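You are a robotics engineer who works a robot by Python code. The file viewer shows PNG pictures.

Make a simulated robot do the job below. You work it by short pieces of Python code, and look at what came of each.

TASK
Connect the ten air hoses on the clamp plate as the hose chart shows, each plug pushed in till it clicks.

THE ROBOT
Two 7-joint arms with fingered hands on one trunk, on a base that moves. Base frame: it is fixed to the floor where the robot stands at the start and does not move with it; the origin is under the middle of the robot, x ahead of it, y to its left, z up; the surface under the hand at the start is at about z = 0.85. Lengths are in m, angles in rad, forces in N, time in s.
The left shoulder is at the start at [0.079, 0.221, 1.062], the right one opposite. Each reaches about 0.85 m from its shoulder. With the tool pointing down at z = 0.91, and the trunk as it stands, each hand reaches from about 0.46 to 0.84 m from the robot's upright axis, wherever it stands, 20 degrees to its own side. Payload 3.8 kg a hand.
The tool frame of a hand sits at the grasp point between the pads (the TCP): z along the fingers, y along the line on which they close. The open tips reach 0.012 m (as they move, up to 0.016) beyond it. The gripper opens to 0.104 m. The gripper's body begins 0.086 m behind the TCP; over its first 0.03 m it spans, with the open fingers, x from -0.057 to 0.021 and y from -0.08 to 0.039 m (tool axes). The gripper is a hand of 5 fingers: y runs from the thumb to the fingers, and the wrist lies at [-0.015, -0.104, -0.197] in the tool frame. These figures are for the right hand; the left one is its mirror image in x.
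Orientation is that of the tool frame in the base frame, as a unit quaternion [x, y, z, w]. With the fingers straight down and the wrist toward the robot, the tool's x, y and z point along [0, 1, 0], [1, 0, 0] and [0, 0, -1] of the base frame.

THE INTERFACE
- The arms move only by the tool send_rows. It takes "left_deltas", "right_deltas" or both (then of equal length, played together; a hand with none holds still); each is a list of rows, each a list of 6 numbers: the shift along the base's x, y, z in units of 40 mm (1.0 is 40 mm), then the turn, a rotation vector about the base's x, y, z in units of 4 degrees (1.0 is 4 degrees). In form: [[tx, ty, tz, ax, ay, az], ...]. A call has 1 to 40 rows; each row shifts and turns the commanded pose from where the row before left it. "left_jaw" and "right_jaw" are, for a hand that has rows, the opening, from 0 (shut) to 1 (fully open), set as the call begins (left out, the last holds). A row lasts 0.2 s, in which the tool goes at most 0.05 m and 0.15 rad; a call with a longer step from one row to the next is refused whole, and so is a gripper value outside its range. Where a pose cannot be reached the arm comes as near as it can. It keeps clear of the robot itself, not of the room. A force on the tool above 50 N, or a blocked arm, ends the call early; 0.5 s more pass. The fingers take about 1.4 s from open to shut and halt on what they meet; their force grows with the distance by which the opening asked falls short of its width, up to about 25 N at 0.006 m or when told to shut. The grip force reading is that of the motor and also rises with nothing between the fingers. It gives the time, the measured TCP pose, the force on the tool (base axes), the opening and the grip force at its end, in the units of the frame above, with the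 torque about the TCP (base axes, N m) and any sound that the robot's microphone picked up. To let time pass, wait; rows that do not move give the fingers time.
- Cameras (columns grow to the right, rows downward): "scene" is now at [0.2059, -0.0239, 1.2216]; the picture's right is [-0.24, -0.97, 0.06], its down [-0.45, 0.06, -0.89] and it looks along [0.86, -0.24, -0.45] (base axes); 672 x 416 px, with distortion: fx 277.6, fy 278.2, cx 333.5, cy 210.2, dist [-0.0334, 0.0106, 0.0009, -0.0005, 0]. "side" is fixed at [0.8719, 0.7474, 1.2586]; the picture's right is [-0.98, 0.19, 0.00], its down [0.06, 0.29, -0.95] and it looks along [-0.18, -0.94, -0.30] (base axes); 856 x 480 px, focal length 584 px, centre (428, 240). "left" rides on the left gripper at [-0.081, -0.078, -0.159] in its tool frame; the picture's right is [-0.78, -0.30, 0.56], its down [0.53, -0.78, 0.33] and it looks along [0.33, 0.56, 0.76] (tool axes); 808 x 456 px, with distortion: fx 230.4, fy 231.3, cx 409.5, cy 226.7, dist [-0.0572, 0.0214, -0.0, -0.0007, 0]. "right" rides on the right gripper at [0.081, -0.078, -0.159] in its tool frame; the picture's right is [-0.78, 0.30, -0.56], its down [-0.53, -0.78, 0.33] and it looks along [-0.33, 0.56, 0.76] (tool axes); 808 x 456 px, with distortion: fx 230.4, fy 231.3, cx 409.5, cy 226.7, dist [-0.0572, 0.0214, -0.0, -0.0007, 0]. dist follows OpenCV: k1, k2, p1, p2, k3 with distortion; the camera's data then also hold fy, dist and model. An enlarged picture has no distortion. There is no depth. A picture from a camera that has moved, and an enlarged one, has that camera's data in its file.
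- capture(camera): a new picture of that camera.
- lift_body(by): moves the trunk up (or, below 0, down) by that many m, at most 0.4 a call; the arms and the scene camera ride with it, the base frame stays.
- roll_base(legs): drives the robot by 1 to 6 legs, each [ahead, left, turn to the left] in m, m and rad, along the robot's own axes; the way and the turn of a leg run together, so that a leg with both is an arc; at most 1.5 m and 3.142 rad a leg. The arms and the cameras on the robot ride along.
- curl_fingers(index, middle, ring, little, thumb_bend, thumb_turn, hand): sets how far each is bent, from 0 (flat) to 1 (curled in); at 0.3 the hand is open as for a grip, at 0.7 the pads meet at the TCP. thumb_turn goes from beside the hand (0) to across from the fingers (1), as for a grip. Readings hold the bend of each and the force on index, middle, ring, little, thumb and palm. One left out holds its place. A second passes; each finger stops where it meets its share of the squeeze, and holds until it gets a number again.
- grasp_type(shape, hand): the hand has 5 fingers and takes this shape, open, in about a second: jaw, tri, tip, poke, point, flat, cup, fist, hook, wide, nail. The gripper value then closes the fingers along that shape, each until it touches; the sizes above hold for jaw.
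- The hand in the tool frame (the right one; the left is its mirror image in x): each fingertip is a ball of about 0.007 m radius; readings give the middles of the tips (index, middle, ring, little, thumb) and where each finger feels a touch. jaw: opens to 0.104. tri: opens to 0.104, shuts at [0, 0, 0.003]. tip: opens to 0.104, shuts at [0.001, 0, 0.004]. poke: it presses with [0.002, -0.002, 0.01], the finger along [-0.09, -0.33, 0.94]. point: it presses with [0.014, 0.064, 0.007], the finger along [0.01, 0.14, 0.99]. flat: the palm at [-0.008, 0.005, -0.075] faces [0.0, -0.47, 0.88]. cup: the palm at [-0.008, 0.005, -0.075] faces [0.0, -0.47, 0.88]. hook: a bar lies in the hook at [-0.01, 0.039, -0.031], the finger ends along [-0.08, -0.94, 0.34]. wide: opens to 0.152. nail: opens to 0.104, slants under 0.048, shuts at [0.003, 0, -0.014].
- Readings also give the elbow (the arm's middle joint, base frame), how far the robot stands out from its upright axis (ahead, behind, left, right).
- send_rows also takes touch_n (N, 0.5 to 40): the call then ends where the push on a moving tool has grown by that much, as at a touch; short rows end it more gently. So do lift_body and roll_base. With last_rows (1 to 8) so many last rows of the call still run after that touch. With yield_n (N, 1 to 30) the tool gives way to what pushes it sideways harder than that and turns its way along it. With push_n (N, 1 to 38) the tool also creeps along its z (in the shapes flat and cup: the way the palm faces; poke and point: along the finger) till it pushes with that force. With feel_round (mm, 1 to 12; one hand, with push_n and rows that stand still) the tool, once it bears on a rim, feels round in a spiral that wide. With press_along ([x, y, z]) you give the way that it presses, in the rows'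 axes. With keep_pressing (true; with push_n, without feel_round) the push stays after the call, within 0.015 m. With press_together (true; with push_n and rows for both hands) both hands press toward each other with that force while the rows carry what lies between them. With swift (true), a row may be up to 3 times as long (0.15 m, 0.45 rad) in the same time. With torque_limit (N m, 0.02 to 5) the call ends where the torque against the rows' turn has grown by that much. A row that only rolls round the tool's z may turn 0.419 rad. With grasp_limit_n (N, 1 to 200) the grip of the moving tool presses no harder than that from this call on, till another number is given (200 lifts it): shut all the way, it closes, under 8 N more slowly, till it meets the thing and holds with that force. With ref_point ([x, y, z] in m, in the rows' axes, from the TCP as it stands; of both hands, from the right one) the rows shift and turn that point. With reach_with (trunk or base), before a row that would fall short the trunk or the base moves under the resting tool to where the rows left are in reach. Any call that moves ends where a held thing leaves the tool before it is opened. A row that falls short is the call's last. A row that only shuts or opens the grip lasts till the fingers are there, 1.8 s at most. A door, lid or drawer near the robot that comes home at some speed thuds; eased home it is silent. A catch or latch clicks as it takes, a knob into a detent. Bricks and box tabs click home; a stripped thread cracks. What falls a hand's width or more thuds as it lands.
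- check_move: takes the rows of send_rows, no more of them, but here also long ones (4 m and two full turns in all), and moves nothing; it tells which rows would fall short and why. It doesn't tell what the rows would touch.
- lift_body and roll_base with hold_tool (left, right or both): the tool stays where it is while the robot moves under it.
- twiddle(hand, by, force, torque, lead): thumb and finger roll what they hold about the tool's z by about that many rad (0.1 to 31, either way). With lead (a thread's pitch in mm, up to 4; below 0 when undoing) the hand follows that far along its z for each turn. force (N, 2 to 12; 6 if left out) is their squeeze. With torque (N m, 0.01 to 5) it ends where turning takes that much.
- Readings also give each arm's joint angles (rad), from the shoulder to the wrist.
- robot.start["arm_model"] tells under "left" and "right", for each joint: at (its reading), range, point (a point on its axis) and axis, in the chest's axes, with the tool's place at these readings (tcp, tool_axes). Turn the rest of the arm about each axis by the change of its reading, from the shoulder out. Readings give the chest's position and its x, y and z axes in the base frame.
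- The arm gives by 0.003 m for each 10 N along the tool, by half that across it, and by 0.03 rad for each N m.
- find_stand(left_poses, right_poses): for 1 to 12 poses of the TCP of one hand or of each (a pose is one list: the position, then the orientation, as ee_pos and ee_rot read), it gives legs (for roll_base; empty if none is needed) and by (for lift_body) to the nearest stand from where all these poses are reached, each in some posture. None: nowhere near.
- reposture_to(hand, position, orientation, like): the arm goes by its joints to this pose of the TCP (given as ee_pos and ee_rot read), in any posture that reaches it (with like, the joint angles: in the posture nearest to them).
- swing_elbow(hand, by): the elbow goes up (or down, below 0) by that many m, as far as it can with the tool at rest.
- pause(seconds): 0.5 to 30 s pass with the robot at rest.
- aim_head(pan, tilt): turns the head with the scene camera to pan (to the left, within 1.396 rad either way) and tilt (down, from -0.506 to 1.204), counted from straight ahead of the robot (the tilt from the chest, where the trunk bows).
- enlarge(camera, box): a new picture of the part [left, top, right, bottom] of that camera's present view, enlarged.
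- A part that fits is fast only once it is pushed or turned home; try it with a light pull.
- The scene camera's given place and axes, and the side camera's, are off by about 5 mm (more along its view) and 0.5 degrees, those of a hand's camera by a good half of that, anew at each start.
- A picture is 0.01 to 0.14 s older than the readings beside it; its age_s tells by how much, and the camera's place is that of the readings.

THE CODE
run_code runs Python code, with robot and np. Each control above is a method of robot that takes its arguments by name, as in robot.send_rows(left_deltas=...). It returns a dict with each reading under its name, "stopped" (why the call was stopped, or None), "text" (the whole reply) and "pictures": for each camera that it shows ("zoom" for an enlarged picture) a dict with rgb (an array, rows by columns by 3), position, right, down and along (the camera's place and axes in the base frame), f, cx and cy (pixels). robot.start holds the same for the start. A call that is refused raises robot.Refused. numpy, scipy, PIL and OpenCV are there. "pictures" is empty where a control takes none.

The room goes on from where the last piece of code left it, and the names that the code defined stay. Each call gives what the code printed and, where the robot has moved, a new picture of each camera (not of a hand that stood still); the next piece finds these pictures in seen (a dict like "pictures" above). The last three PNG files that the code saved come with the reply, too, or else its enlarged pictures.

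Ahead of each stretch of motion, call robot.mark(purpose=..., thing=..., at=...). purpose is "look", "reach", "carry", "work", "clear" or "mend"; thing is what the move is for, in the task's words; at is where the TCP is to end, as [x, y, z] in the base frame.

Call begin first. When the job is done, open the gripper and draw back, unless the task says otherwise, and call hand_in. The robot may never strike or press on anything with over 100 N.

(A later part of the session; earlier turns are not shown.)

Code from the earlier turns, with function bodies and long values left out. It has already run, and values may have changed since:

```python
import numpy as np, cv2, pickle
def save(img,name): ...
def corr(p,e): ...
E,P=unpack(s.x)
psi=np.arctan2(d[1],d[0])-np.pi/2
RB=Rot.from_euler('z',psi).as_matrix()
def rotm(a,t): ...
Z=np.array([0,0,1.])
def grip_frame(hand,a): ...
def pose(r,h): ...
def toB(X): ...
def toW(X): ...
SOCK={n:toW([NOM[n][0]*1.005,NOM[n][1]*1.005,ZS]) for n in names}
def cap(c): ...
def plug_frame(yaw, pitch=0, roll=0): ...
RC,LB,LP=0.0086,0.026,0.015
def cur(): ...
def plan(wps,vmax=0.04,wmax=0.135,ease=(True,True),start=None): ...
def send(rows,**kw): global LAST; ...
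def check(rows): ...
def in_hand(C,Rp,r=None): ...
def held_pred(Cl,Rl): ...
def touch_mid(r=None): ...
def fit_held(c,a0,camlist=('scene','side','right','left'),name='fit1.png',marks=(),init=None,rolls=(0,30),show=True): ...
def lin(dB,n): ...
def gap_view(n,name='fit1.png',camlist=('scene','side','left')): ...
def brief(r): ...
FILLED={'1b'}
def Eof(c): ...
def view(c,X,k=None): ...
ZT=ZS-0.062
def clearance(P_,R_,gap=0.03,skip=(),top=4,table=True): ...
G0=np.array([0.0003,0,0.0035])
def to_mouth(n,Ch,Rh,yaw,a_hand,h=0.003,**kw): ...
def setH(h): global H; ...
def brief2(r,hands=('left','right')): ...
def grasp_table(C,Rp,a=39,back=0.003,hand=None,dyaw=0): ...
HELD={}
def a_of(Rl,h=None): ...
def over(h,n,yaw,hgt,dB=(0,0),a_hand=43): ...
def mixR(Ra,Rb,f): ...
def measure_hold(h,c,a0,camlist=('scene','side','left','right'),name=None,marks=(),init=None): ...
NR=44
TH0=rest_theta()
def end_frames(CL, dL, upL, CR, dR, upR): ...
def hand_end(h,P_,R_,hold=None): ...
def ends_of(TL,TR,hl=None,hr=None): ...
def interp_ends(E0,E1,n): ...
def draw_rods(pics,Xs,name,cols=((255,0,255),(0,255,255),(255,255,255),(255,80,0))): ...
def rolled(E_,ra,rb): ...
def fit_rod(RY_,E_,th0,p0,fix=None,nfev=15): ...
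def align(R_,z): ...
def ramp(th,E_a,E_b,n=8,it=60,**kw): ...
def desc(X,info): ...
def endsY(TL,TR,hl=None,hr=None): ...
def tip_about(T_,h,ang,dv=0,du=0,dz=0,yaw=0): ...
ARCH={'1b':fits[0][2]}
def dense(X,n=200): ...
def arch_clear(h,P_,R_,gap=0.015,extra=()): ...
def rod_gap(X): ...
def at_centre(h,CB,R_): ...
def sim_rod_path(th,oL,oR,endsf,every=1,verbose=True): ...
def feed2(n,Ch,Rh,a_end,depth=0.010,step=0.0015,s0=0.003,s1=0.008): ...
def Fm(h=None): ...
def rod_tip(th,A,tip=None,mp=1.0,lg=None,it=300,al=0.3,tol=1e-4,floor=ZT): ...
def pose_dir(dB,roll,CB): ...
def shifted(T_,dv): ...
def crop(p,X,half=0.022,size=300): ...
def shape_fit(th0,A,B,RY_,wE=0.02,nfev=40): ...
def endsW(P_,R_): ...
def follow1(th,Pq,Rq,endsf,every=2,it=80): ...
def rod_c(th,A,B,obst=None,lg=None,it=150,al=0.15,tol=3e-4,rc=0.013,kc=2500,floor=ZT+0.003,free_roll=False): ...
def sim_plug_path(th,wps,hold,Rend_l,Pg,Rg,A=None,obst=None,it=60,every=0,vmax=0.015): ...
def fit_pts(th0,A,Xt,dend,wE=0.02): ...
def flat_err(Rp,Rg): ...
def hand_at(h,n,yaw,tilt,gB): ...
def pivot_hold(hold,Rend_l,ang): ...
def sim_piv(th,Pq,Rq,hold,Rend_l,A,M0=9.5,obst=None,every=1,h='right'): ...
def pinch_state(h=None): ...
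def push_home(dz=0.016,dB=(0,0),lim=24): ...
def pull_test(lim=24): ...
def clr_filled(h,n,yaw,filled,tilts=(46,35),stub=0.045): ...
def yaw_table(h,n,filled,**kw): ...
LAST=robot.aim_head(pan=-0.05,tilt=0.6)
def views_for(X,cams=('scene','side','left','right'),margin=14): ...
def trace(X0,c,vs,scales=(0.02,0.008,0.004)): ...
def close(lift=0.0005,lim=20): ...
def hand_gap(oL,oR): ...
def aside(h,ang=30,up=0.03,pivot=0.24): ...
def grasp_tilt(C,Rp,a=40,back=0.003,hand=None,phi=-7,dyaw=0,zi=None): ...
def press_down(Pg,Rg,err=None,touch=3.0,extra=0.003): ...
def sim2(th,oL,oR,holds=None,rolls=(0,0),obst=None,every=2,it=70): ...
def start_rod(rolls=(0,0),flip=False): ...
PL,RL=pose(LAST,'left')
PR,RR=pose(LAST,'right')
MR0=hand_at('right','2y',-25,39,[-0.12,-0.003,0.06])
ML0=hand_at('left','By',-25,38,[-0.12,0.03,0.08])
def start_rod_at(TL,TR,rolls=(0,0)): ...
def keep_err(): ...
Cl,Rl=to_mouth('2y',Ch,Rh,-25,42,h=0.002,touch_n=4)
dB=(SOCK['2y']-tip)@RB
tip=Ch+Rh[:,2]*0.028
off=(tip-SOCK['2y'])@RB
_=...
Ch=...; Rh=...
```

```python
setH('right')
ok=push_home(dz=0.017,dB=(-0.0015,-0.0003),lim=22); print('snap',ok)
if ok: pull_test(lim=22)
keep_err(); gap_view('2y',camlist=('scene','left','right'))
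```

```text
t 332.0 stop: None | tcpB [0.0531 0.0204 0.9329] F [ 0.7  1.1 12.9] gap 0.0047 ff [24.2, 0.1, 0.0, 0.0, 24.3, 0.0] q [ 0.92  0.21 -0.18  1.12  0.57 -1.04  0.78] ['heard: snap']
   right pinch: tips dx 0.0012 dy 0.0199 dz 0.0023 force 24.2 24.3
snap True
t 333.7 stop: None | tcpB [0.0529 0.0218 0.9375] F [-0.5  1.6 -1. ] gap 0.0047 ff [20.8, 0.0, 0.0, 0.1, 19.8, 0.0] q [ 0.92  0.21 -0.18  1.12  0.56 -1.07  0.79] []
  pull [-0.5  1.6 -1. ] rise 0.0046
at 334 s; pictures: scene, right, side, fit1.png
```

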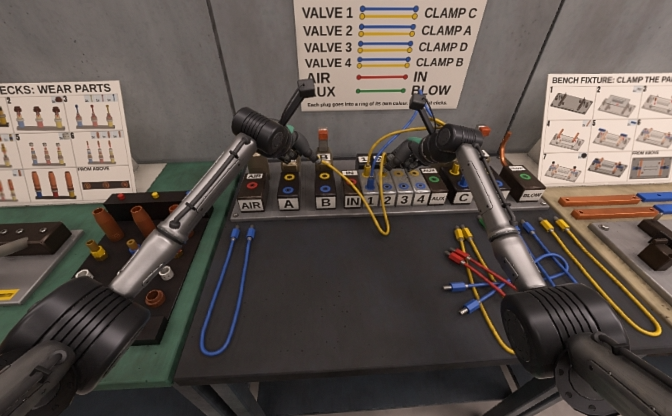

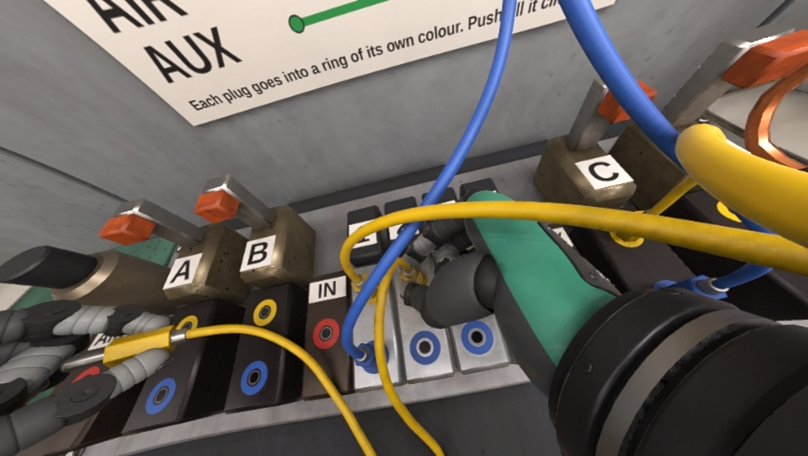

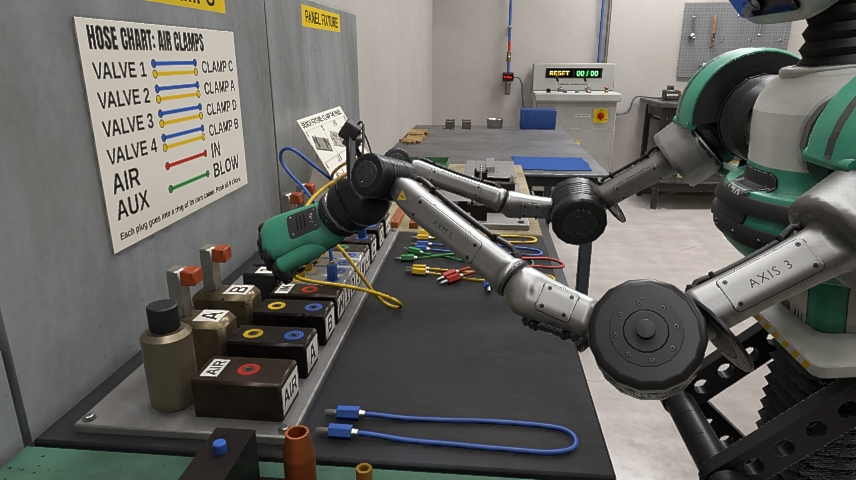

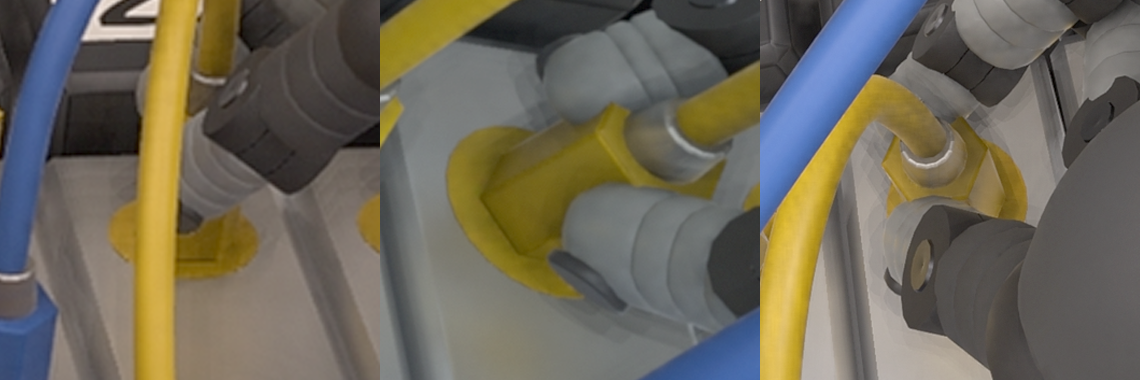

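```python
setH('right'); z0=cur()[0][2]
send(lin([0,0.0005,0.004],2)+[[0]*6]*2); print(Fm().round(1),cur()[0][2]-z0)
keep_err(); gap_view('2y',camlist=('scene','left','right'))
FILLED.add('2y')
setH('left'); P_,R_=cur()
best=None
ChL,RhL=measure_hold('left','y',[120,135],camlist=('scene','right','left'))
brief2(LAST)
```

```text
t 338.9 stop: None | tcpB [0.0542 0.0196 0.9368] F [ 2.8  0.7 -4.8] gap 0.0043 ff [24.8, 0.1, 0.0, 0.0, 22.2, 0.0] q [ 0.93  0.21 -0.18  1.12  0.56 -1.08  0.79] []
[ 2.8  0.7 -4.8] -0.0007000000000000339
held: Cl [-0.      0.0006  0.0001] a -125.0 side 26.7 axisB [ 0.0292  0.9964 -0.08  ] tipB [0.026  0.2233 0.9817] grip at -0.0019 [11, 65, 23] [-0.  -0.4 -0.  -0.2 -0.1  0.6] 0.94
t 338.9 stop: None []
   L [0.0247 0.1952 0.984 ] F [-0.2  0.1 -0. ] gap 0.0132 ff [8.4, 0.0, 0.2, 0.0, 8.1, 0.0] q [ 1.04  0.2  -0.68  1.33  0.38 -1.12  1.34] elb [-0.39  0.45  1.02]
   R [0.0542 0.0196 0.9368] F [ 2.8  0.7 -4.8] gap 0.0043 ff [24.8, 0.1, 0.0, 0.0, 22.2, 0.0] q [ 0.93  0.21 -0.18  1.12  0.56 -1.08  0.79] elb [-0.41 -0.09  1.  ]
at 341 s; pictures: scene, side, fit1.png, left.png
```

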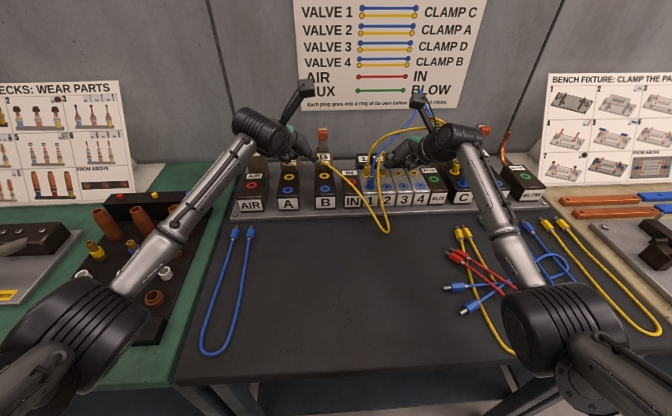

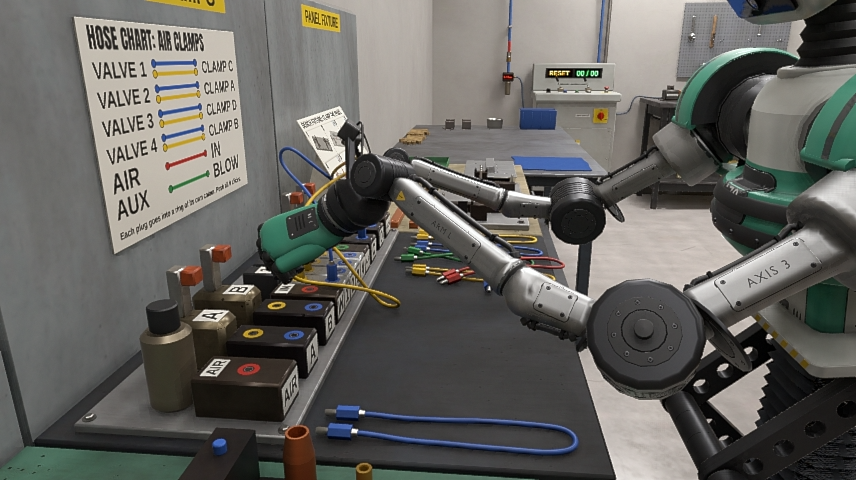

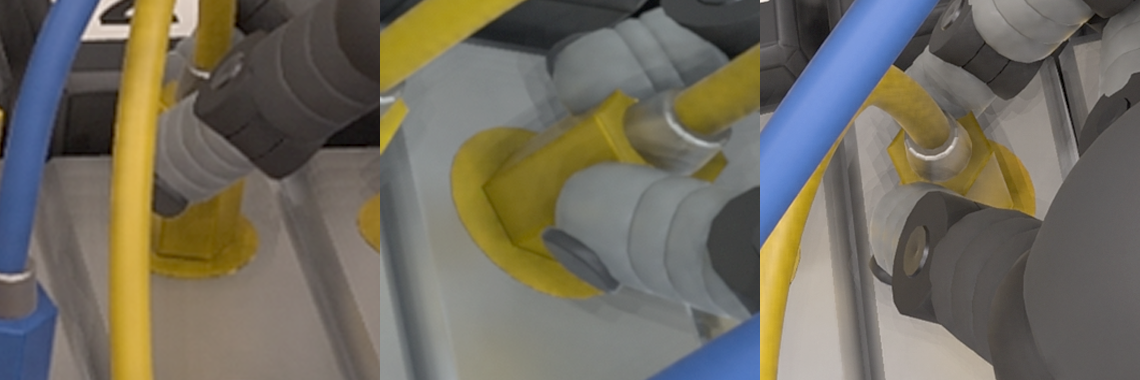

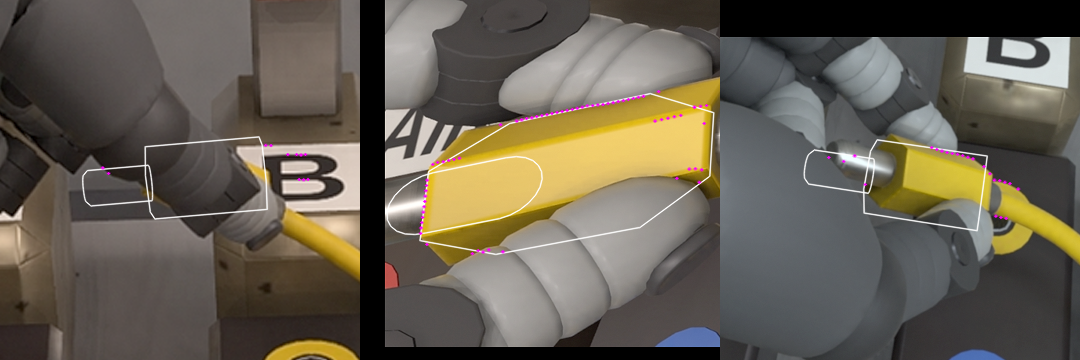

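```python
END2y=hand_end('right',*pose(LAST,'right'))   # clamp frame of the hose at 2y
setH('right'); P_,R_=cur(); zt=R_[:,2]
P1=P_-zt*0.03+RB@[-0.003,0,-0.002]; P2=P1+RB@[-0.06,-0.005,0.008]; P3=toW([-0.15,-0.03,1.0])
rows,Pq,Rq=plan([(P1,R_),(P2,R_),(P3,hand_at('right','2y',-20,35,[0,0,0])[1])],vmax=0.03,ease=(True,True))
print([clearance(a,b,0.028,top=1,table=False,skip=('2y',))[0] for a,b in zip(Pq,Rq)]); check(rows)
robot.mark(purpose='clear',thing='yellow plug in valve 2',at=[float(x) for x in P3])
send([[0]*6]*2+rows,jaw=0.24); pinch_state('left')
```

```text
[(0.0148, 'sol', 'idxT'), (0.0325, 'sol', 'idxT'), (0.0376, 'valves', 'idxT'), (0.0408, 'valves', 'idxT'), (0.0467, 'valves', 'idxT'), (0.0584, 'valves', 'idxT'), (0.0781, 'valves', 'idxT'), (0.1015, 'valves', 'idxT'), (0.1189, 'valves', 'idxT'), (0.1278, 'valves', 'idxT')]
10 rows: every row is in reach
right fingertips at the last pose, as now bent (base frame): [[0.697, -0.207, 1.001], [0.662, -0.234, 1.046], [0.649, -0.248, 1.043], [0.641, -0.257, 1.039], [0.678, -0.196, 1.001]]
t 349.2 stop: None | tcpB [-0.1523 -0.0295  1.0038] F [-0.2  0.2 -0.5] gap 0.0248 ff [0.0, 0.0, 0.0, 0.0, 0.0, 0.0] q [ 0.41  0.49  0.04  2.14  0.66 -1.5   0.88] []
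   left pinch: tips dx 0.0009 dy 0.0253 dz 0.0027 force 8.2 7.9
at 349 s; pictures: scene, right, side
```

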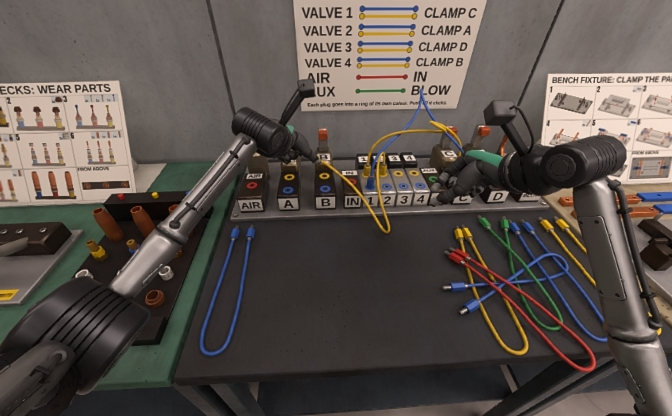

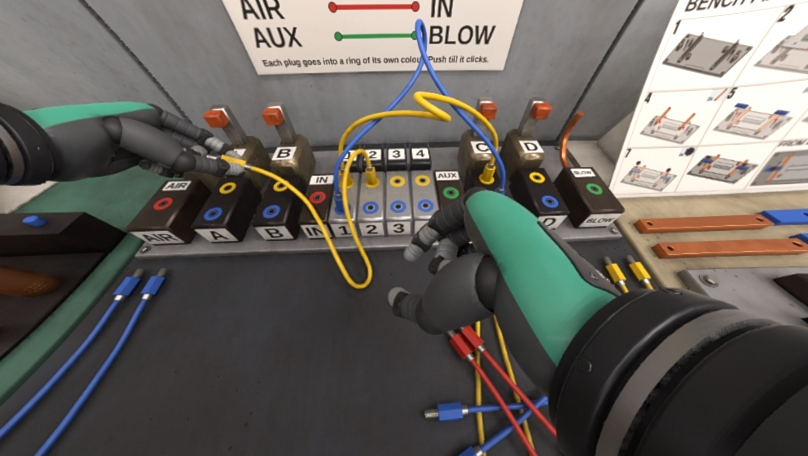

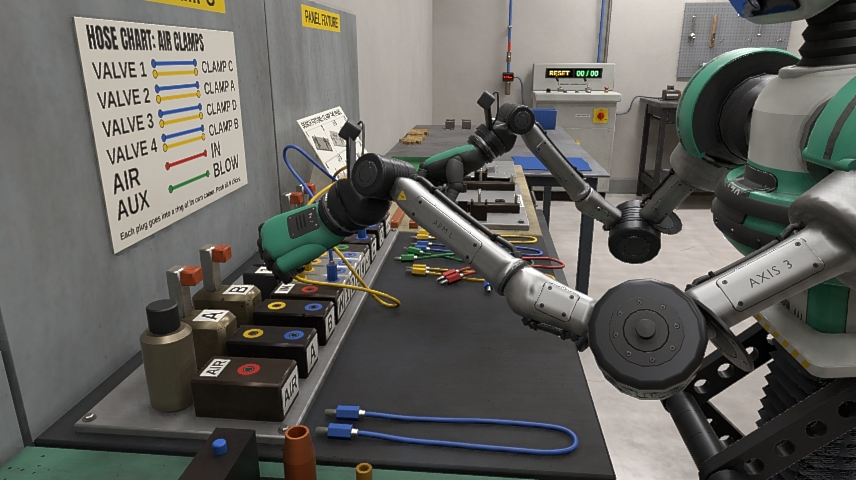

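```python
setH('left'); Pl,Rl_=cur()
# left plug: init with pin up-left
best=None
for el in (15,30):
    d=RB@np.array([0.25,np.cos(np.radians(el)),np.sin(np.radians(el))]); d/=np.linalg.norm(d)
    x=np.cross(Rl_[:,1],d); x/=np.linalg.norm(x); R0=np.c_[x,np.cross(d,x),d]; g=Pl+Rl_@touch_mid()
    C_,Rp_=fit_held('y',0,camlist=('scene','right','left'),name='left%d.png'%el,init=(g+d*0.005,R0))
```

```text
held: Cl [ 0.0022  0.0027 -0.0002] a -168.6 side 5.7 axisB [-0.2371  0.7473  0.6207] tipB [0.0178 0.2181 1.0001] grip at -0.0040 [1, 62, 45] [-0.1  0.1 -0.1 -0.1  0.1  0.1] 0.53
held: Cl [ 0.0024  0.0027 -0.0003] a -168.1 side 5.5 axisB [-0.2421  0.7512  0.6141] tipB [0.0176 0.2184 0.9999] grip at -0.0042 [1, 68, 43] [-0.1  0.1 -0.2 -0.   0.3 -0. ] 0.53
at 359 s; pictures: left15.png, left30.png
```

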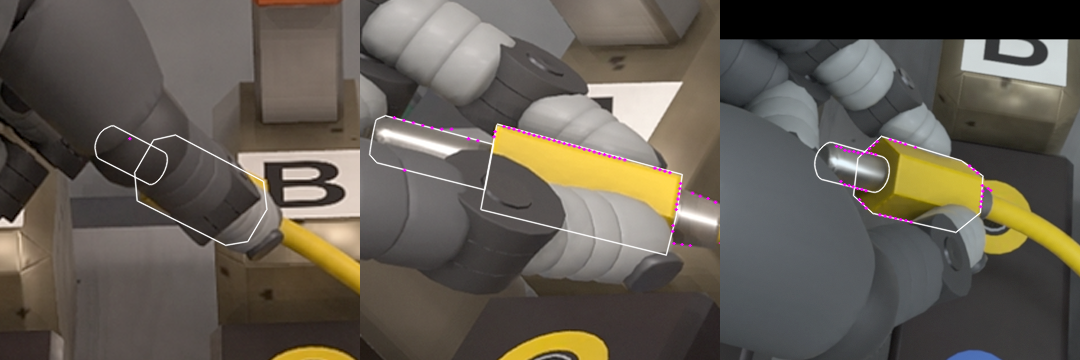

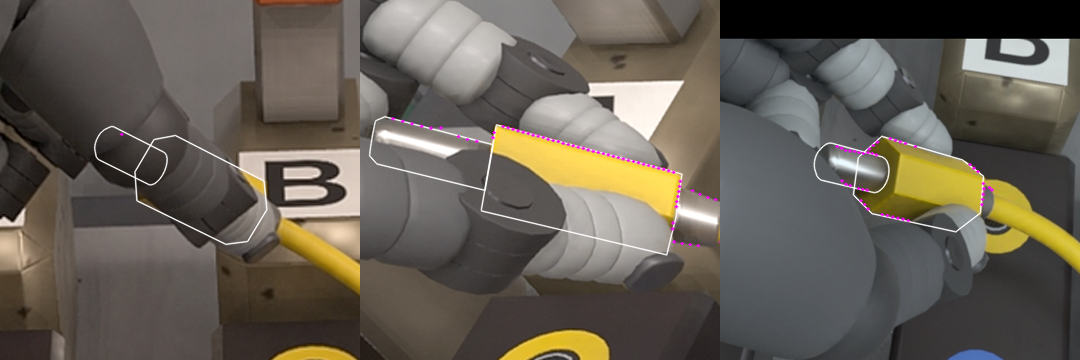

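```python
HELD['left']=in_hand(C_,Rp_)
pics=[corr(cap(c),E[c]) for c in ('scene','side','left','right')]
def fr(z,up): x=up-z*(up@z); x/=np.linalg.norm(x); return np.c_[x,np.cross(z,x),z]
d2=-Z; B2=(SOCK['2y']+Z*LB,fr(d2,END2y[2]))
print('up at 2y',B2[1][:,0]@RB)
Aend=end_frames(*hand_end('left',*pose(LAST,'left')),*END2y)[0]
# start from the carry state and let the left plug pivot
Xs=[];ths=[]
hl0=(HELD['left'][0],grip_frame('left',np.radians(42))); 
obst=np.vstack([dense(a) for a in ARCH.values()])
for ro in ((0,0),(0.5,0),(-0.5,0)):
    old=HELD['left']; Rl0=old[1]; th=TH0
    Hp=lambda a:(old[0],rotm([0,1,0],np.radians(a-a_of(Rl0,'left')))@Rl0)
    HELD['left']=Hp(42); th=start_rod_at((PL,RL),(PR,RR),ro)
    T0L=(PL,RL); 
    E0=rolled(ends_of((PL,RL),(PR,RR)),*ro); E1=rolled(ends_of(ML0,MR0),*ro)
    for A,B in interp_ends(E0,E1,10): th,X,info=rod_c(th,A,B,it=60,al=0.35)
    E2=rolled((ends_of(pose(LAST,'left'),MR0)[0],B2),*ro)
    for A,B in interp_ends(E1,E2,8): th,X,info=rod_c(th,A,B,it=60,al=0.35,obst=obst)
    for a in np.linspace(42,a_of(Rl0,'left'),8):
        HELD['left']=Hp(a); E2=rolled((ends_of(pose(LAST,'left'),MR0)[0],B2),*ro); th,X,info=rod_c(th,*E2,it=120,al=0.35,obst=obst)
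    HELD['left']=old; Xs.append(X); ths.append((th,E2)); print(ro,desc(X,info))
draw_rods(pics,Xs,'rods.png')
```

```text
up at 2y [-0.416  -0.9093  0.    ]
(0, 0) U [-0.123  0.044  0.864] dir [ 0.6 -0.7 -0.4] zmax 0.979 mA [ -1.    7.9 -11.5] mB [ 8.  22.4 -2.2]
(0.5, 0) U [-0.121  0.041  0.861] dir [ 0.5 -0.9 -0.1] zmax 0.980 mA [ -0.1   8.  -10.8] mB [ 8.6 22.1 -3.2]
(-0.5, 0) U [-0.126  0.049  0.872] dir [ 0.6 -0.4 -0.7] zmax 0.980 mA [ -2.5   8.  -12. ] mB [ 7.6 22.3 -0.8]
at 363 s; pictures: rods.png
```

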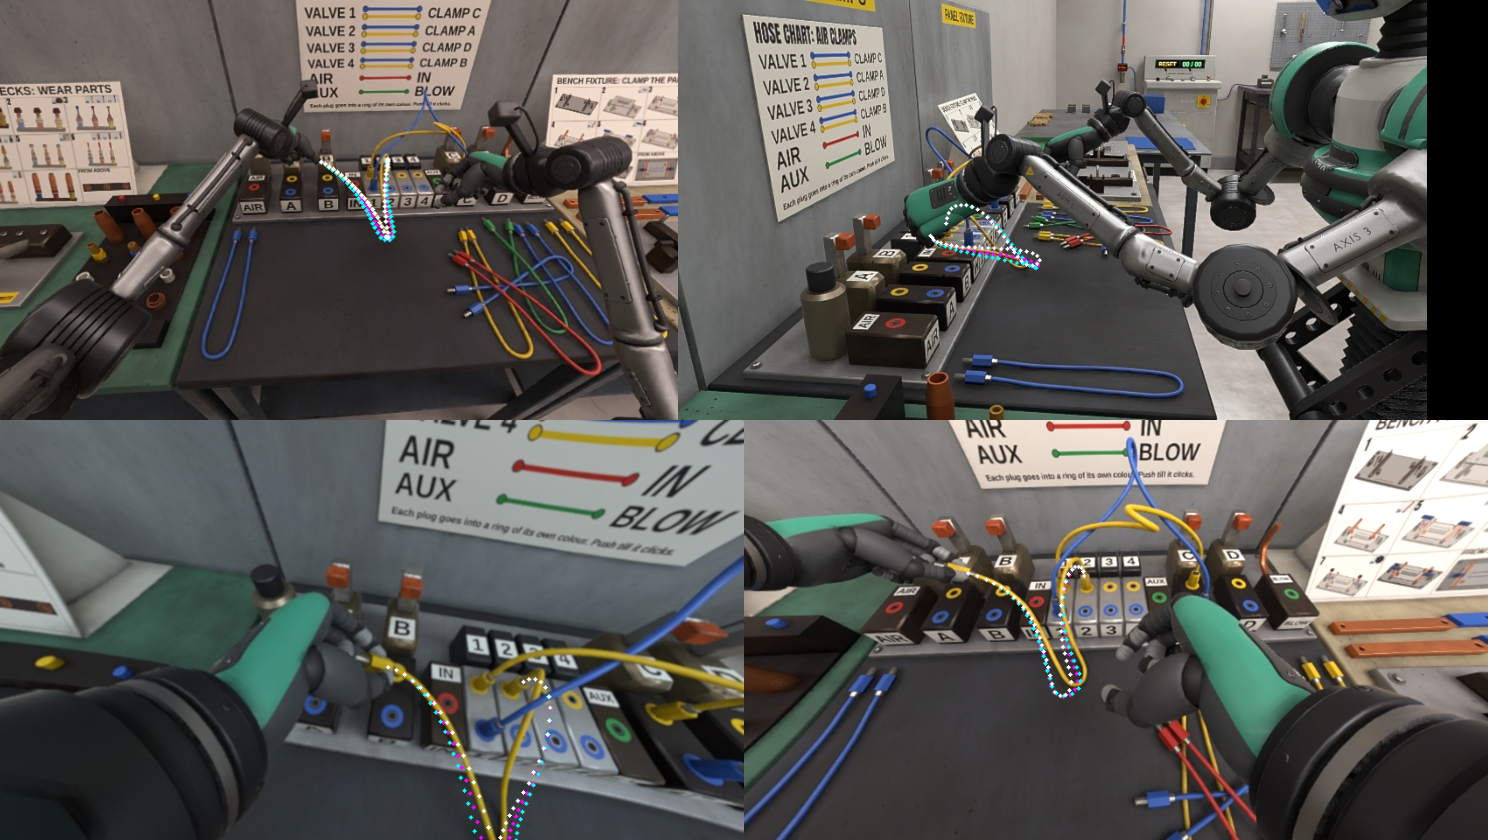

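```python
th_now,E_now=ths[1]
def rev(th): return (th[::-1]*[1,-1,1]).copy() if False else None
res={}
for (u,v,yw) in [(-0.10,0.24,70),(-0.12,0.25,60),(-0.15,0.27,70),(-0.09,0.2,55),(-0.2,0.28,90),(-0.09,0.30,75)]:
    d=RB@np.array([np.cos(np.radians(yw)),np.sin(np.radians(yw)),0]); C=toW([u,v,ZT+0.0075])
    th=th_now; A0=E_now[0]
    A1=(C-d*LB/2,align(A0[1],-d))
    Am=((A0[0]+A1[0])/2+RB@[-0.03,0,0.03],mixR(A0[1],A1[1],0.5))
    for Ea,Eb in (((A0,E_now[1]),(Am,E_now[1])),((Am,E_now[1]),(A1,E_now[1]))):
        for A,B in interp_ends(Ea,Eb,5): th,X,info=rod_c(th,A,B,it=80,al=0.35,obst=obst)
    th,X,info=rod_c(th,A,B,it=200,al=0.35,obst=obst)
    res[(u,v,yw)]=(th,A,X); print((u,v,yw),desc(X,info),'ax',round(info['axA'],1),'up',(A[1][:,0]@RB).round(2))
```

```text
(-0.1, 0.24, 70) U [-0.129 -0.021  0.878] dir [ 0.9 -0.3  0.1] zmax 0.980 mA [-2.3  1.   2.7] mB [ 5.  24.6 -3.3] ax -0.2 up [-0.17  0.06  0.98]
(-0.12, 0.25, 60) U [-0.131 -0.008  0.876] dir [ 1.  -0.2  0.1] zmax 0.980 mA [-2.4  1.1  6.7] mB [ 6.5 25.1 -2.8] ax 0.2 up [-0.1   0.06  0.99]
(-0.15, 0.27, 70) U [-0.126  0.009  0.867] dir [ 1.  -0.2  0.2] zmax 0.980 mA [-2.1  0.3  6.8] mB [ 8.5 24.8 -2.3] ax 0.4 up [-0.17  0.06  0.98]
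(-0.09, 0.2, 55) U [-0.128 -0.05   0.89 ] dir [ 1.  -0.2 -0.1] zmax 0.981 mA [-2.8  2.2  5.1] mB [ 1.2 25.3 -3.6] ax -0.2 up [-0.07  0.05  1.  ]
(-0.2, 0.28, 90) U [-0.116  0.027  0.856] dir [ 0.9 -0.2  0.3] zmax 0.979 mA [-1.5 -0.6  5.7] mB [10.3 24.5 -1.7] ax 0.6 up [-0.31 -0.    0.95]
(-0.09, 0.3, 75) U [-0.127  0.035  0.869] dir [ 0.8 -0.5  0.2] zmax 0.980 mA [-1.8  0.2  2.1] mB [11.4 22.6 -2.6] ax 0.3 up [-0.21  0.06  0.98]
at 363 s; pictures: none, as the robot has not moved
```

```python
robot.mark(purpose='mend',thing='left plug of the yellow hose for clamp A',at=[float(x) for x in LAST['left_ee_pos']])
setH('left')
send([[0]*6]*3,jaw=0.045,grasp_limit_n=22); pinch_state(); print(LAST['left_grip_force'],LAST['left_touch'])
```

```text
t 363.9 stop: None | tcpB [0.0229 0.1943 0.984 ] F [-0.3  0.1 -0.2] gap 0.0121 ff [7.8, 0.0, 0.0, 0.0, 8.1, 0.1] q [ 1.04  0.2  -0.68  1.33  0.38 -1.12  1.34] []
   left pinch: tips dx -0.0015 dy 0.0260 dz 0.0017 force 7.8 8.1
9.7 [[-0.0003, 0.0082, 0.0035], None, None, None, [0.0002, -0.0073, 0.0026]]
at 364 s; pictures: scene, side
```

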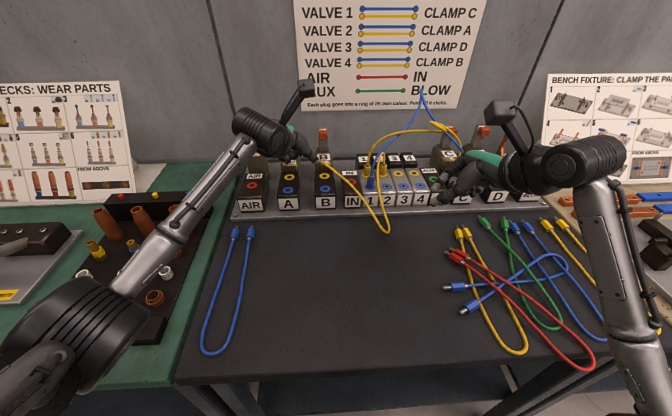

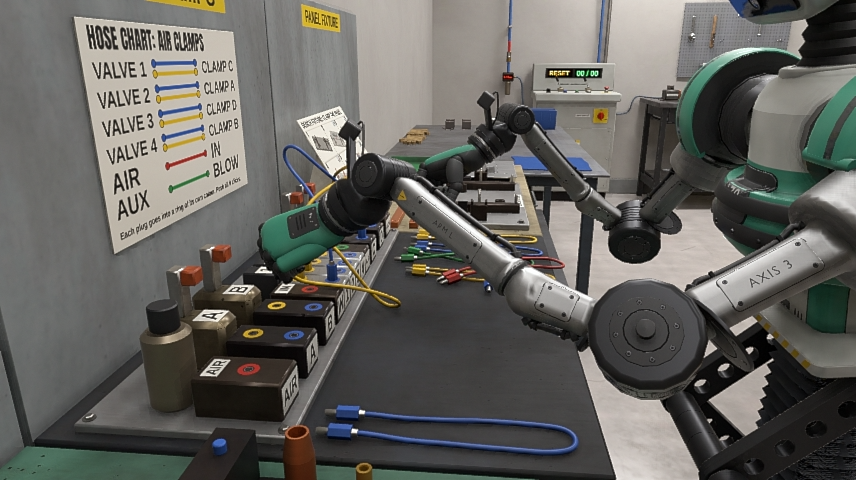

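```python
def lie(u,v,yw):
    d=RB@np.array([np.cos(np.radians(yw)),np.sin(np.radians(yw)),0]); C=toW([u,v,ZT+0.0075])
    th=th_now; A0=E_now[0]; A1=(C-d*LB/2,align(A0[1],-d)); Am=((A0[0]+A1[0])/2+RB@[-0.03,0,0.03],mixR(A0[1],A1[1],0.5))
    for Ea,Eb in (((A0,E_now[1]),(Am,E_now[1])),((Am,E_now[1]),(A1,E_now[1]))):
        for A,B in interp_ends(Ea,Eb,5): th,X,info=rod_c(th,A,B,it=80,al=0.35,obst=obst)
    th,X,info=rod_c(th,A,B,it=200,al=0.35,obst=obst); return th,A,X,info,C,d
def sim1(th,A0,T0,Pq,Rq,Bend,h='left',obst=None,every=2):
    # A0: rod end frame at hand pose T0; rigid hold
    pl=T0[1].T@(A0[0]-T0[0]); Rl=T0[1].T@A0[1]; o=[]
    for i,(P_,R_) in enumerate(zip(Pq,Rq)):
        e=(P_+R_@pl,R_@Rl); ends=(e,Bend) if h=='left' else (Bend,e)
        th,X,info=rod_c(th,*ends,it=80 if i<len(Pq)-1 else 400,al=0.35,obst=obst)
        m=(info['mA'] if h=='left' else info['mB'])@R_
        if every and (i%every==0 or i==len(Pq)-1): print('  ',i,toB(P_).round(2),'U',toB(X[NR//2]).round(2),'m',m.round(0))
    return th,X
Xs=[]
for (u,v,yw) in [(-0.115,0.24,80),(-0.115,0.24,55)]:
    th0,A0,X,info,C,d=lie(u,v,yw); print('lie',u,v,yw,desc(X,info))
    Rp=plug_frame(psi+np.radians(yw),0,0); Tg=grasp_table(C,Rp,a=40,hand='left')
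    for yaw in (0,-25,-45):
        setH('left'); Hh=hand_at('left','Ay',yaw,42,[0,0,0.045]); Hm=hand_at('left','Ay',yaw,30,[-0.12,-0.04,0.08])
        rows,Pq,Rq=plan([(Tg[0]+Z*0.03,Tg[1]),Hm,Hh],start=Tg); print(' yaw',yaw)
        th,X=sim1(th0,A0,Tg,Pq,Rq,E_now[1],obst=obst,every=3); Xs.append(X)
draw_rods(pics[:2],Xs[:3],'rods.png')
```

```text
lie -0.115 0.24 80 U [-0.123 -0.024  0.873] dir [ 1.  -0.3  0.1] zmax 0.980 mA [-2.1  0.7  1.4] mB [ 4.7 24.6 -3.3]
 yaw 0
   0 [-0.12  0.23  0.88] U [-0.13 -0.02  0.88] m [ 1. -1. -0.]
   3 [-0.11  0.23  0.91] U [-0.14 -0.02  0.91] m [1. 3. 1.]
   6 [-0.1   0.23  0.95] U [-0.16 -0.01  0.96] m [1. 8. 2.]
   9 [-0.08  0.23  0.98] U [-0.16  0.    1.02] m [ 1. 11.  3.]
   12 [-0.05  0.23  0.99] U [-0.12  0.03  1.1 ] m [ 3. 11.  3.]
   15 [0.04 0.26 0.97] U [-0.1   0.12  1.09] m [-1. 11.  6.]
   16 [0.06 0.26 0.96] U [-0.1   0.13  1.08] m [-2. 11.  7.]
 yaw -25
   0 [-0.12  0.23  0.88] U [-0.13 -0.02  0.88] m [ 1. -1. -0.]
   3 [-0.11  0.23  0.91] U [-0.14 -0.02  0.9 ] m [0. 3. 1.]
   6 [-0.1   0.23  0.95] U [-0.15 -0.01  0.95] m [-1.  7.  4.]
   9 [-0.09  0.23  0.98] U [-0.16 -0.    1.01] m [-2. 10.  6.]
   12 [-0.07  0.22  0.99] U [-0.15  0.02  1.06] m [-2. 12.  8.]
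   15 [0.02 0.25 0.98] U [-0.11  0.09  1.09] m [-4.  9.  9.]
   17 [0.05 0.26 0.96] U [-0.1   0.13  1.07] m [-5.  8. 10.]
 yaw -45
   0 [-0.12  0.23  0.88] U [-0.13 -0.02  0.88] m [ 1. -1. -0.]
   3 [-0.11  0.23  0.91] U [-0.14 -0.02  0.9 ] m [-0.  3.  2.]
   6 [-0.1   0.23  0.94] U [-0.15 -0.02  0.94] m [-2.  6.  5.]
   9 [-0.09  0.23  0.97] U [-0.16 -0.    1.  ] m [-3.  8.  8.]
   12 [-0.07  0.22  0.99] U [-0.15  0.01  1.05] m [-5.  9. 10.]
   15 [-0.01  0.24  0.99] U [-0.12  0.06  1.09] m [-4.  7. 11.]
   18 [0.05 0.26 0.96] U [-0.11  0.13  1.06] m [-6.  4. 12.]
lie -0.115 0.24 55 U [-0.132 -0.015  0.879] dir [ 1.  -0.2  0. ] zmax 0.980 mA [-2.5  1.5  7.3] mB [ 5.6 25.3 -2.9]
 yaw 0
   0 [-0.12  0.24  0.88] U [-0.13 -0.02  0.88] m [ 6. -2. -5.]
   3 [-0.11  0.23  0.91] U [-0.14 -0.02  0.91] m [ 5.  2. -3.]
   6 [-0.1   0.23  0.95] U [-0.16 -0.01  0.95] m [ 3.  7. -1.]
   9 [-0.09  0.23  0.98] U [-0.16 -0.    1.01] m [ 2. 10.  1.]
   12 [-0.07  0.22  0.99] U [-0.15  0.02  1.06] m [ 2. 13.  3.]
   15 [0.02 0.25 0.98] U [-0.1   0.09  1.1 ] m [-0. 12.  5.]
   17 [0.06 0.26 0.96] U [-0.09  0.13  1.09] m [-2. 11.  7.]
 yaw -25
   0 [-0.12  0.24  0.88] U [-0.13 -0.02  0.88] m [ 6. -2. -5.]
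   3 [-0.12  0.23  0.91] U [-0.14 -0.02  0.9 ] m [ 4.  2. -2.]
   6 [-0.11  0.23  0.94] U [-0.15 -0.02  0.94] m [2. 6. 1.]
   9 [-0.09  0.23  0.97] U [-0.16 -0.01  0.99] m [-0.  9.  4.]
   12 [-0.07  0.22  0.99] U [-0.15  0.01  1.05] m [-2. 11.  6.]
   15 [-0.01  0.24  0.99] U [-0.11  0.06  1.1 ] m [-2. 10.  8.]
   18 [0.05 0.26 0.96] U [-0.1   0.13  1.07] m [-5.  8. 10.]
 yaw -45
   0 [-0.12  0.24  0.88] U [-0.13 -0.02  0.88] m [ 6. -2. -5.]
   3 [-0.12  0.23  0.91] U [-0.14 -0.02  0.9 ] m [ 4.  2. -2.]
   6 [-0.11  0.23  0.94] U [-0.15 -0.02  0.93] m [1. 6. 2.]
   9 [-0.09  0.23  0.96] U [-0.16 -0.01  0.98] m [-2.  8.  5.]
   12 [-0.08  0.22  0.99] U [-0.15  0.01  1.03] m [-4.  9.  8.]
   15 [-0.05  0.22  0.99] U [-0.11  0.03  1.1 ] m [-3.  9.  9.]
   18 [0.04 0.26 0.97] U [-0.11  0.12  1.07] m [-6.  5. 12.]
   19 [0.05 0.26 0.96] U [-0.1   0.13  1.06] m [-6.  4. 12.]
at 364 s; pictures: rods.png
```

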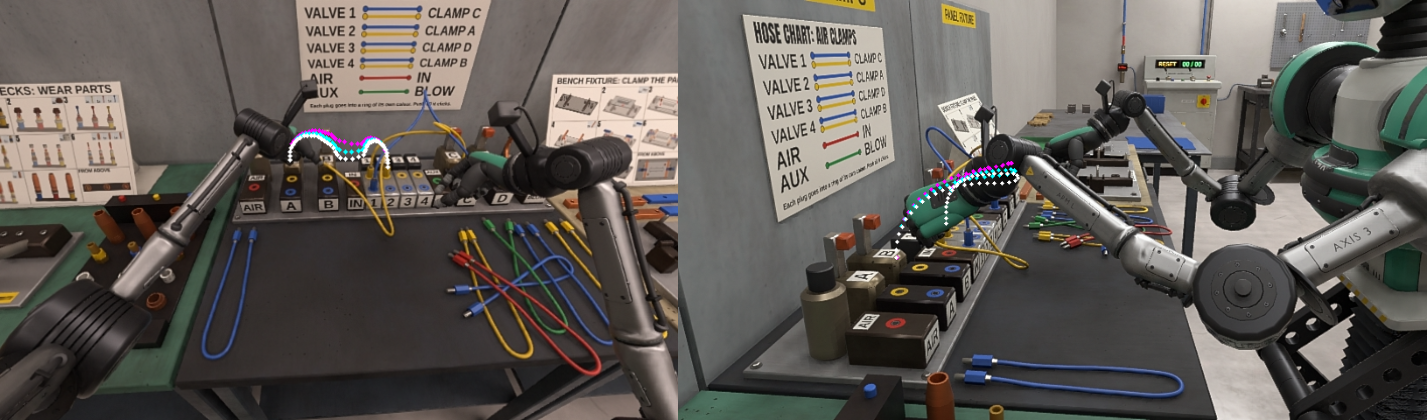

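```python
setH('left'); P_,R_=cur()
Rd=hand_at('left','Ay',5,24,[0,0,0])[1]; Pd=toW([-0.115,0.236,ZT+0.023])-Rd@(G0*[-1,1,1])
Pm=toW([-0.075,0.225,0.955])
rows,Pq,Rq=plan([(Pm,None),(Pd,Rd)],vmax=0.025)
print([clearance(a,b,0.015,top=1)[0] for a,b in zip(Pq,Rq)]); check(rows)
robot.mark(purpose='mend',thing='left plug of the yellow hose for clamp A',at=[float(x) for x in Pd])
send(rows,touch_n=5) if False else send(rows); pinch_state()
```

```text
[(0.0628, 'B', 'thT'), (0.0607, 'B', 'thT'), (0.0581, 'B', 'idxT'), (0.0525, 'A', 'idxT'), (0.0488, 'A', 'idxT'), (0.0494, 'A', 'idx0'), (0.0457, 'A', 'mid2'), (0.0401, 'table', 'idxT'), (0.0235, 'table', 'idxT'), (0.015, 'table', 'idxT')]
10 rows: every row is in reach
left fingertips at the last pose, as now bent (base frame): [[0.808, 0.035, 0.871], [0.807, 0.073, 0.925], [0.811, 0.09, 0.925], [0.815, 0.103, 0.924], [0.786, 0.046, 0.873]]
t 370.0 stop: None | tcpB [-0.1164  0.2377  0.8742] F [0.2 0.2 0.7] gap 0.014 ff [6.7, 0.1, 0.0, 0.0, 6.6, 0.0] q [ 0.76  0.55 -0.75  1.73  0.71 -1.09  0.82] []
   left pinch: tips dx 0.0014 dy 0.0221 dz 0.0010 force 6.7 6.6
at 370 s; pictures: scene, left, side
```

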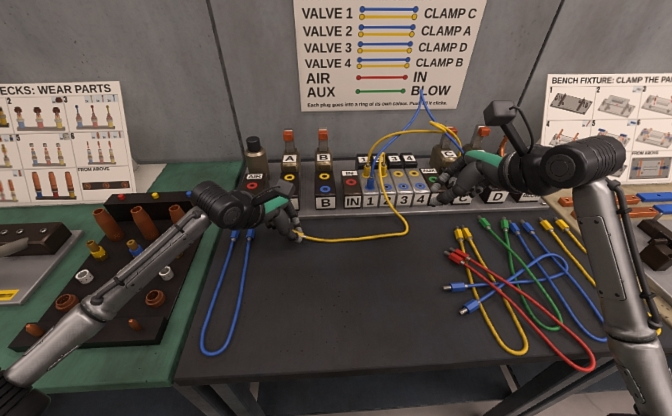

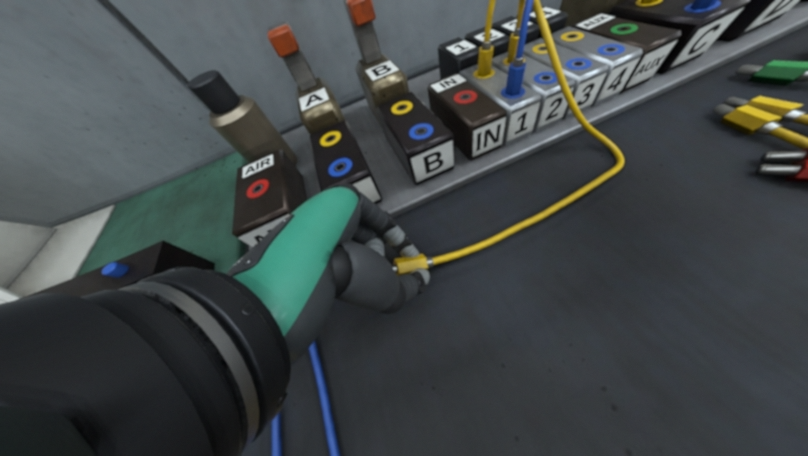

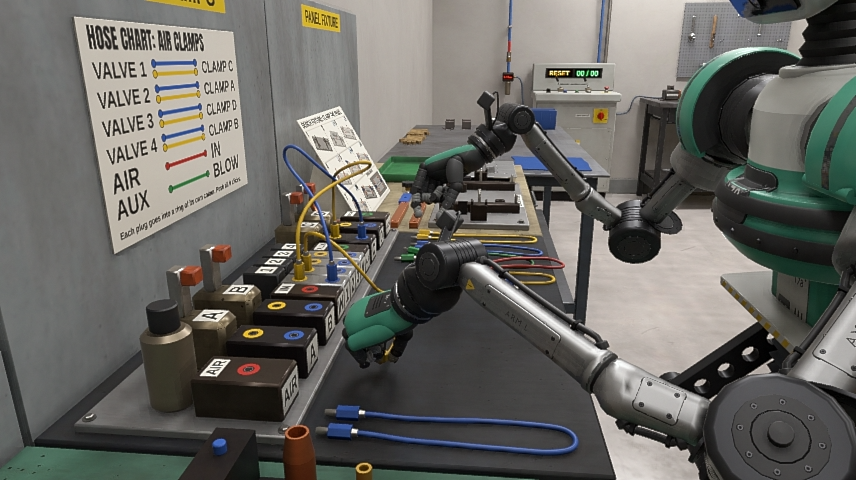

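```python
setH('left')
print(LAST['left_bend'],np.array(LAST['left_fingertips'])[[0,4]].tolist())
LAST=robot.curl_fingers(index=0.74,thumb_bend=0.74,hand='left'); brief(LAST); pinch_state()
print(LAST['left_grip_force'],LAST['left_touch'],LAST['left_bend'],np.array(LAST['left_fingertips']).tolist(),LAST['left_shape'])
z=view('left',cur()[0]); save(crop(z,cur()[0],0.035,400),'z1.png')
```

```text
[0.67, 1.0, 1.0, 1.0, 0.66, 1.0] [[-0.0002, 0.0111, 0.0027], [-0.0016, -0.011, 0.0017]]
t 370.9 stop: None | tcpB [-0.1158  0.2371  0.8721] F [ 0.1  0.  -0.2] gap 0.007 ff [8.6, 0.0, 0.0, 0.1, 8.5, 0.0] q [ 0.76  0.55 -0.75  1.73  0.71 -1.09  0.82] []
   left pinch: tips dx -0.0020 dy 0.0223 dz 0.0004 force 8.6 8.5
8.8 [[-0.0027, 0.0093, 0.004], None, None, None, [-0.002, -0.0054, 0.0043]] [0.66, 1.0, 1.0, 1.0, 0.7, 1.0] [[-0.0033, 0.0124, 0.0041], [0.0084, -0.0023, -0.0595], [0.0246, -0.0037, -0.0662], [0.0371, -0.0059, -0.0711], [-0.0013, -0.0099, 0.0037]] fingers
at 371 s; pictures: scene, left, side, z1.png
```

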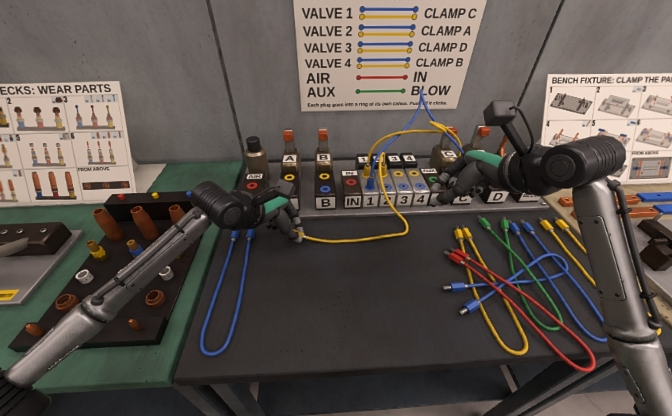

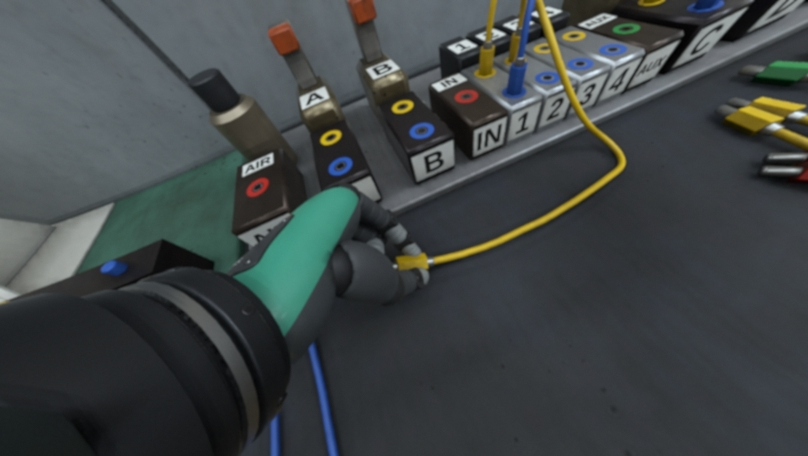

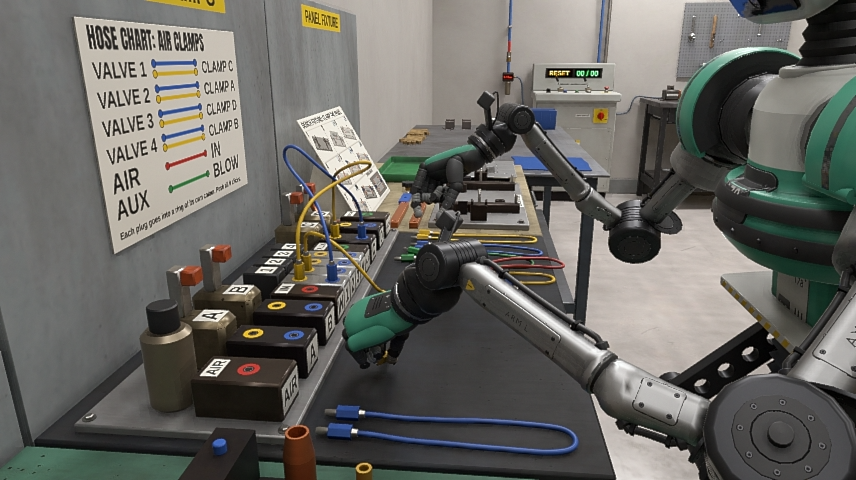

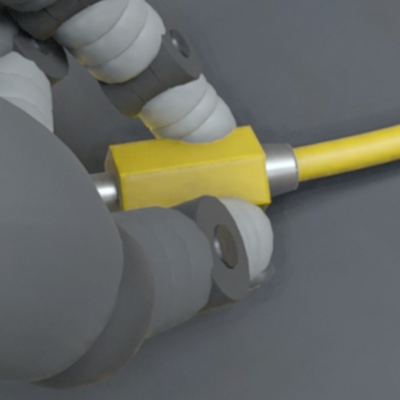

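```python
LAST=robot.curl_fingers(index=0.9,thumb_bend=0.9,hand='left'); brief(LAST); pinch_state()
print(LAST['left_grip_force'],LAST['left_touch'],LAST['left_bend'],np.array(LAST['left_fingertips'])[[0,4]].tolist())
import time
for i in range(3):
    r=robot.capture(camera='left'); print(r.get('t'),r['text'][:80]); time.sleep(0.5)
```

```text
t 371.8 stop: None | tcpB [-0.1157  0.2371  0.8722] F [-0.1  0.3 -0.1] gap 0.0067 ff [11.5, 0.1, 0.0, 0.0, 11.5, 0.1] q [ 0.76  0.55 -0.75  1.73  0.71 -1.09  0.82] []
   left pinch: tips dx -0.0045 dy 0.0212 dz 0.0030 force 11.5 11.5
11.2 [[-0.0052, 0.0141, 0.0041], None, None, None, [-0.0029, 0.0003, 0.0024]] [0.62, 1.0, 1.0, 1.0, 0.72, 1.0] [[-0.007, 0.0161, 0.0051], [-0.0025, -0.0051, 0.0021]]
None taken
None taken
None taken
at 372 s; pictures: scene, side
```

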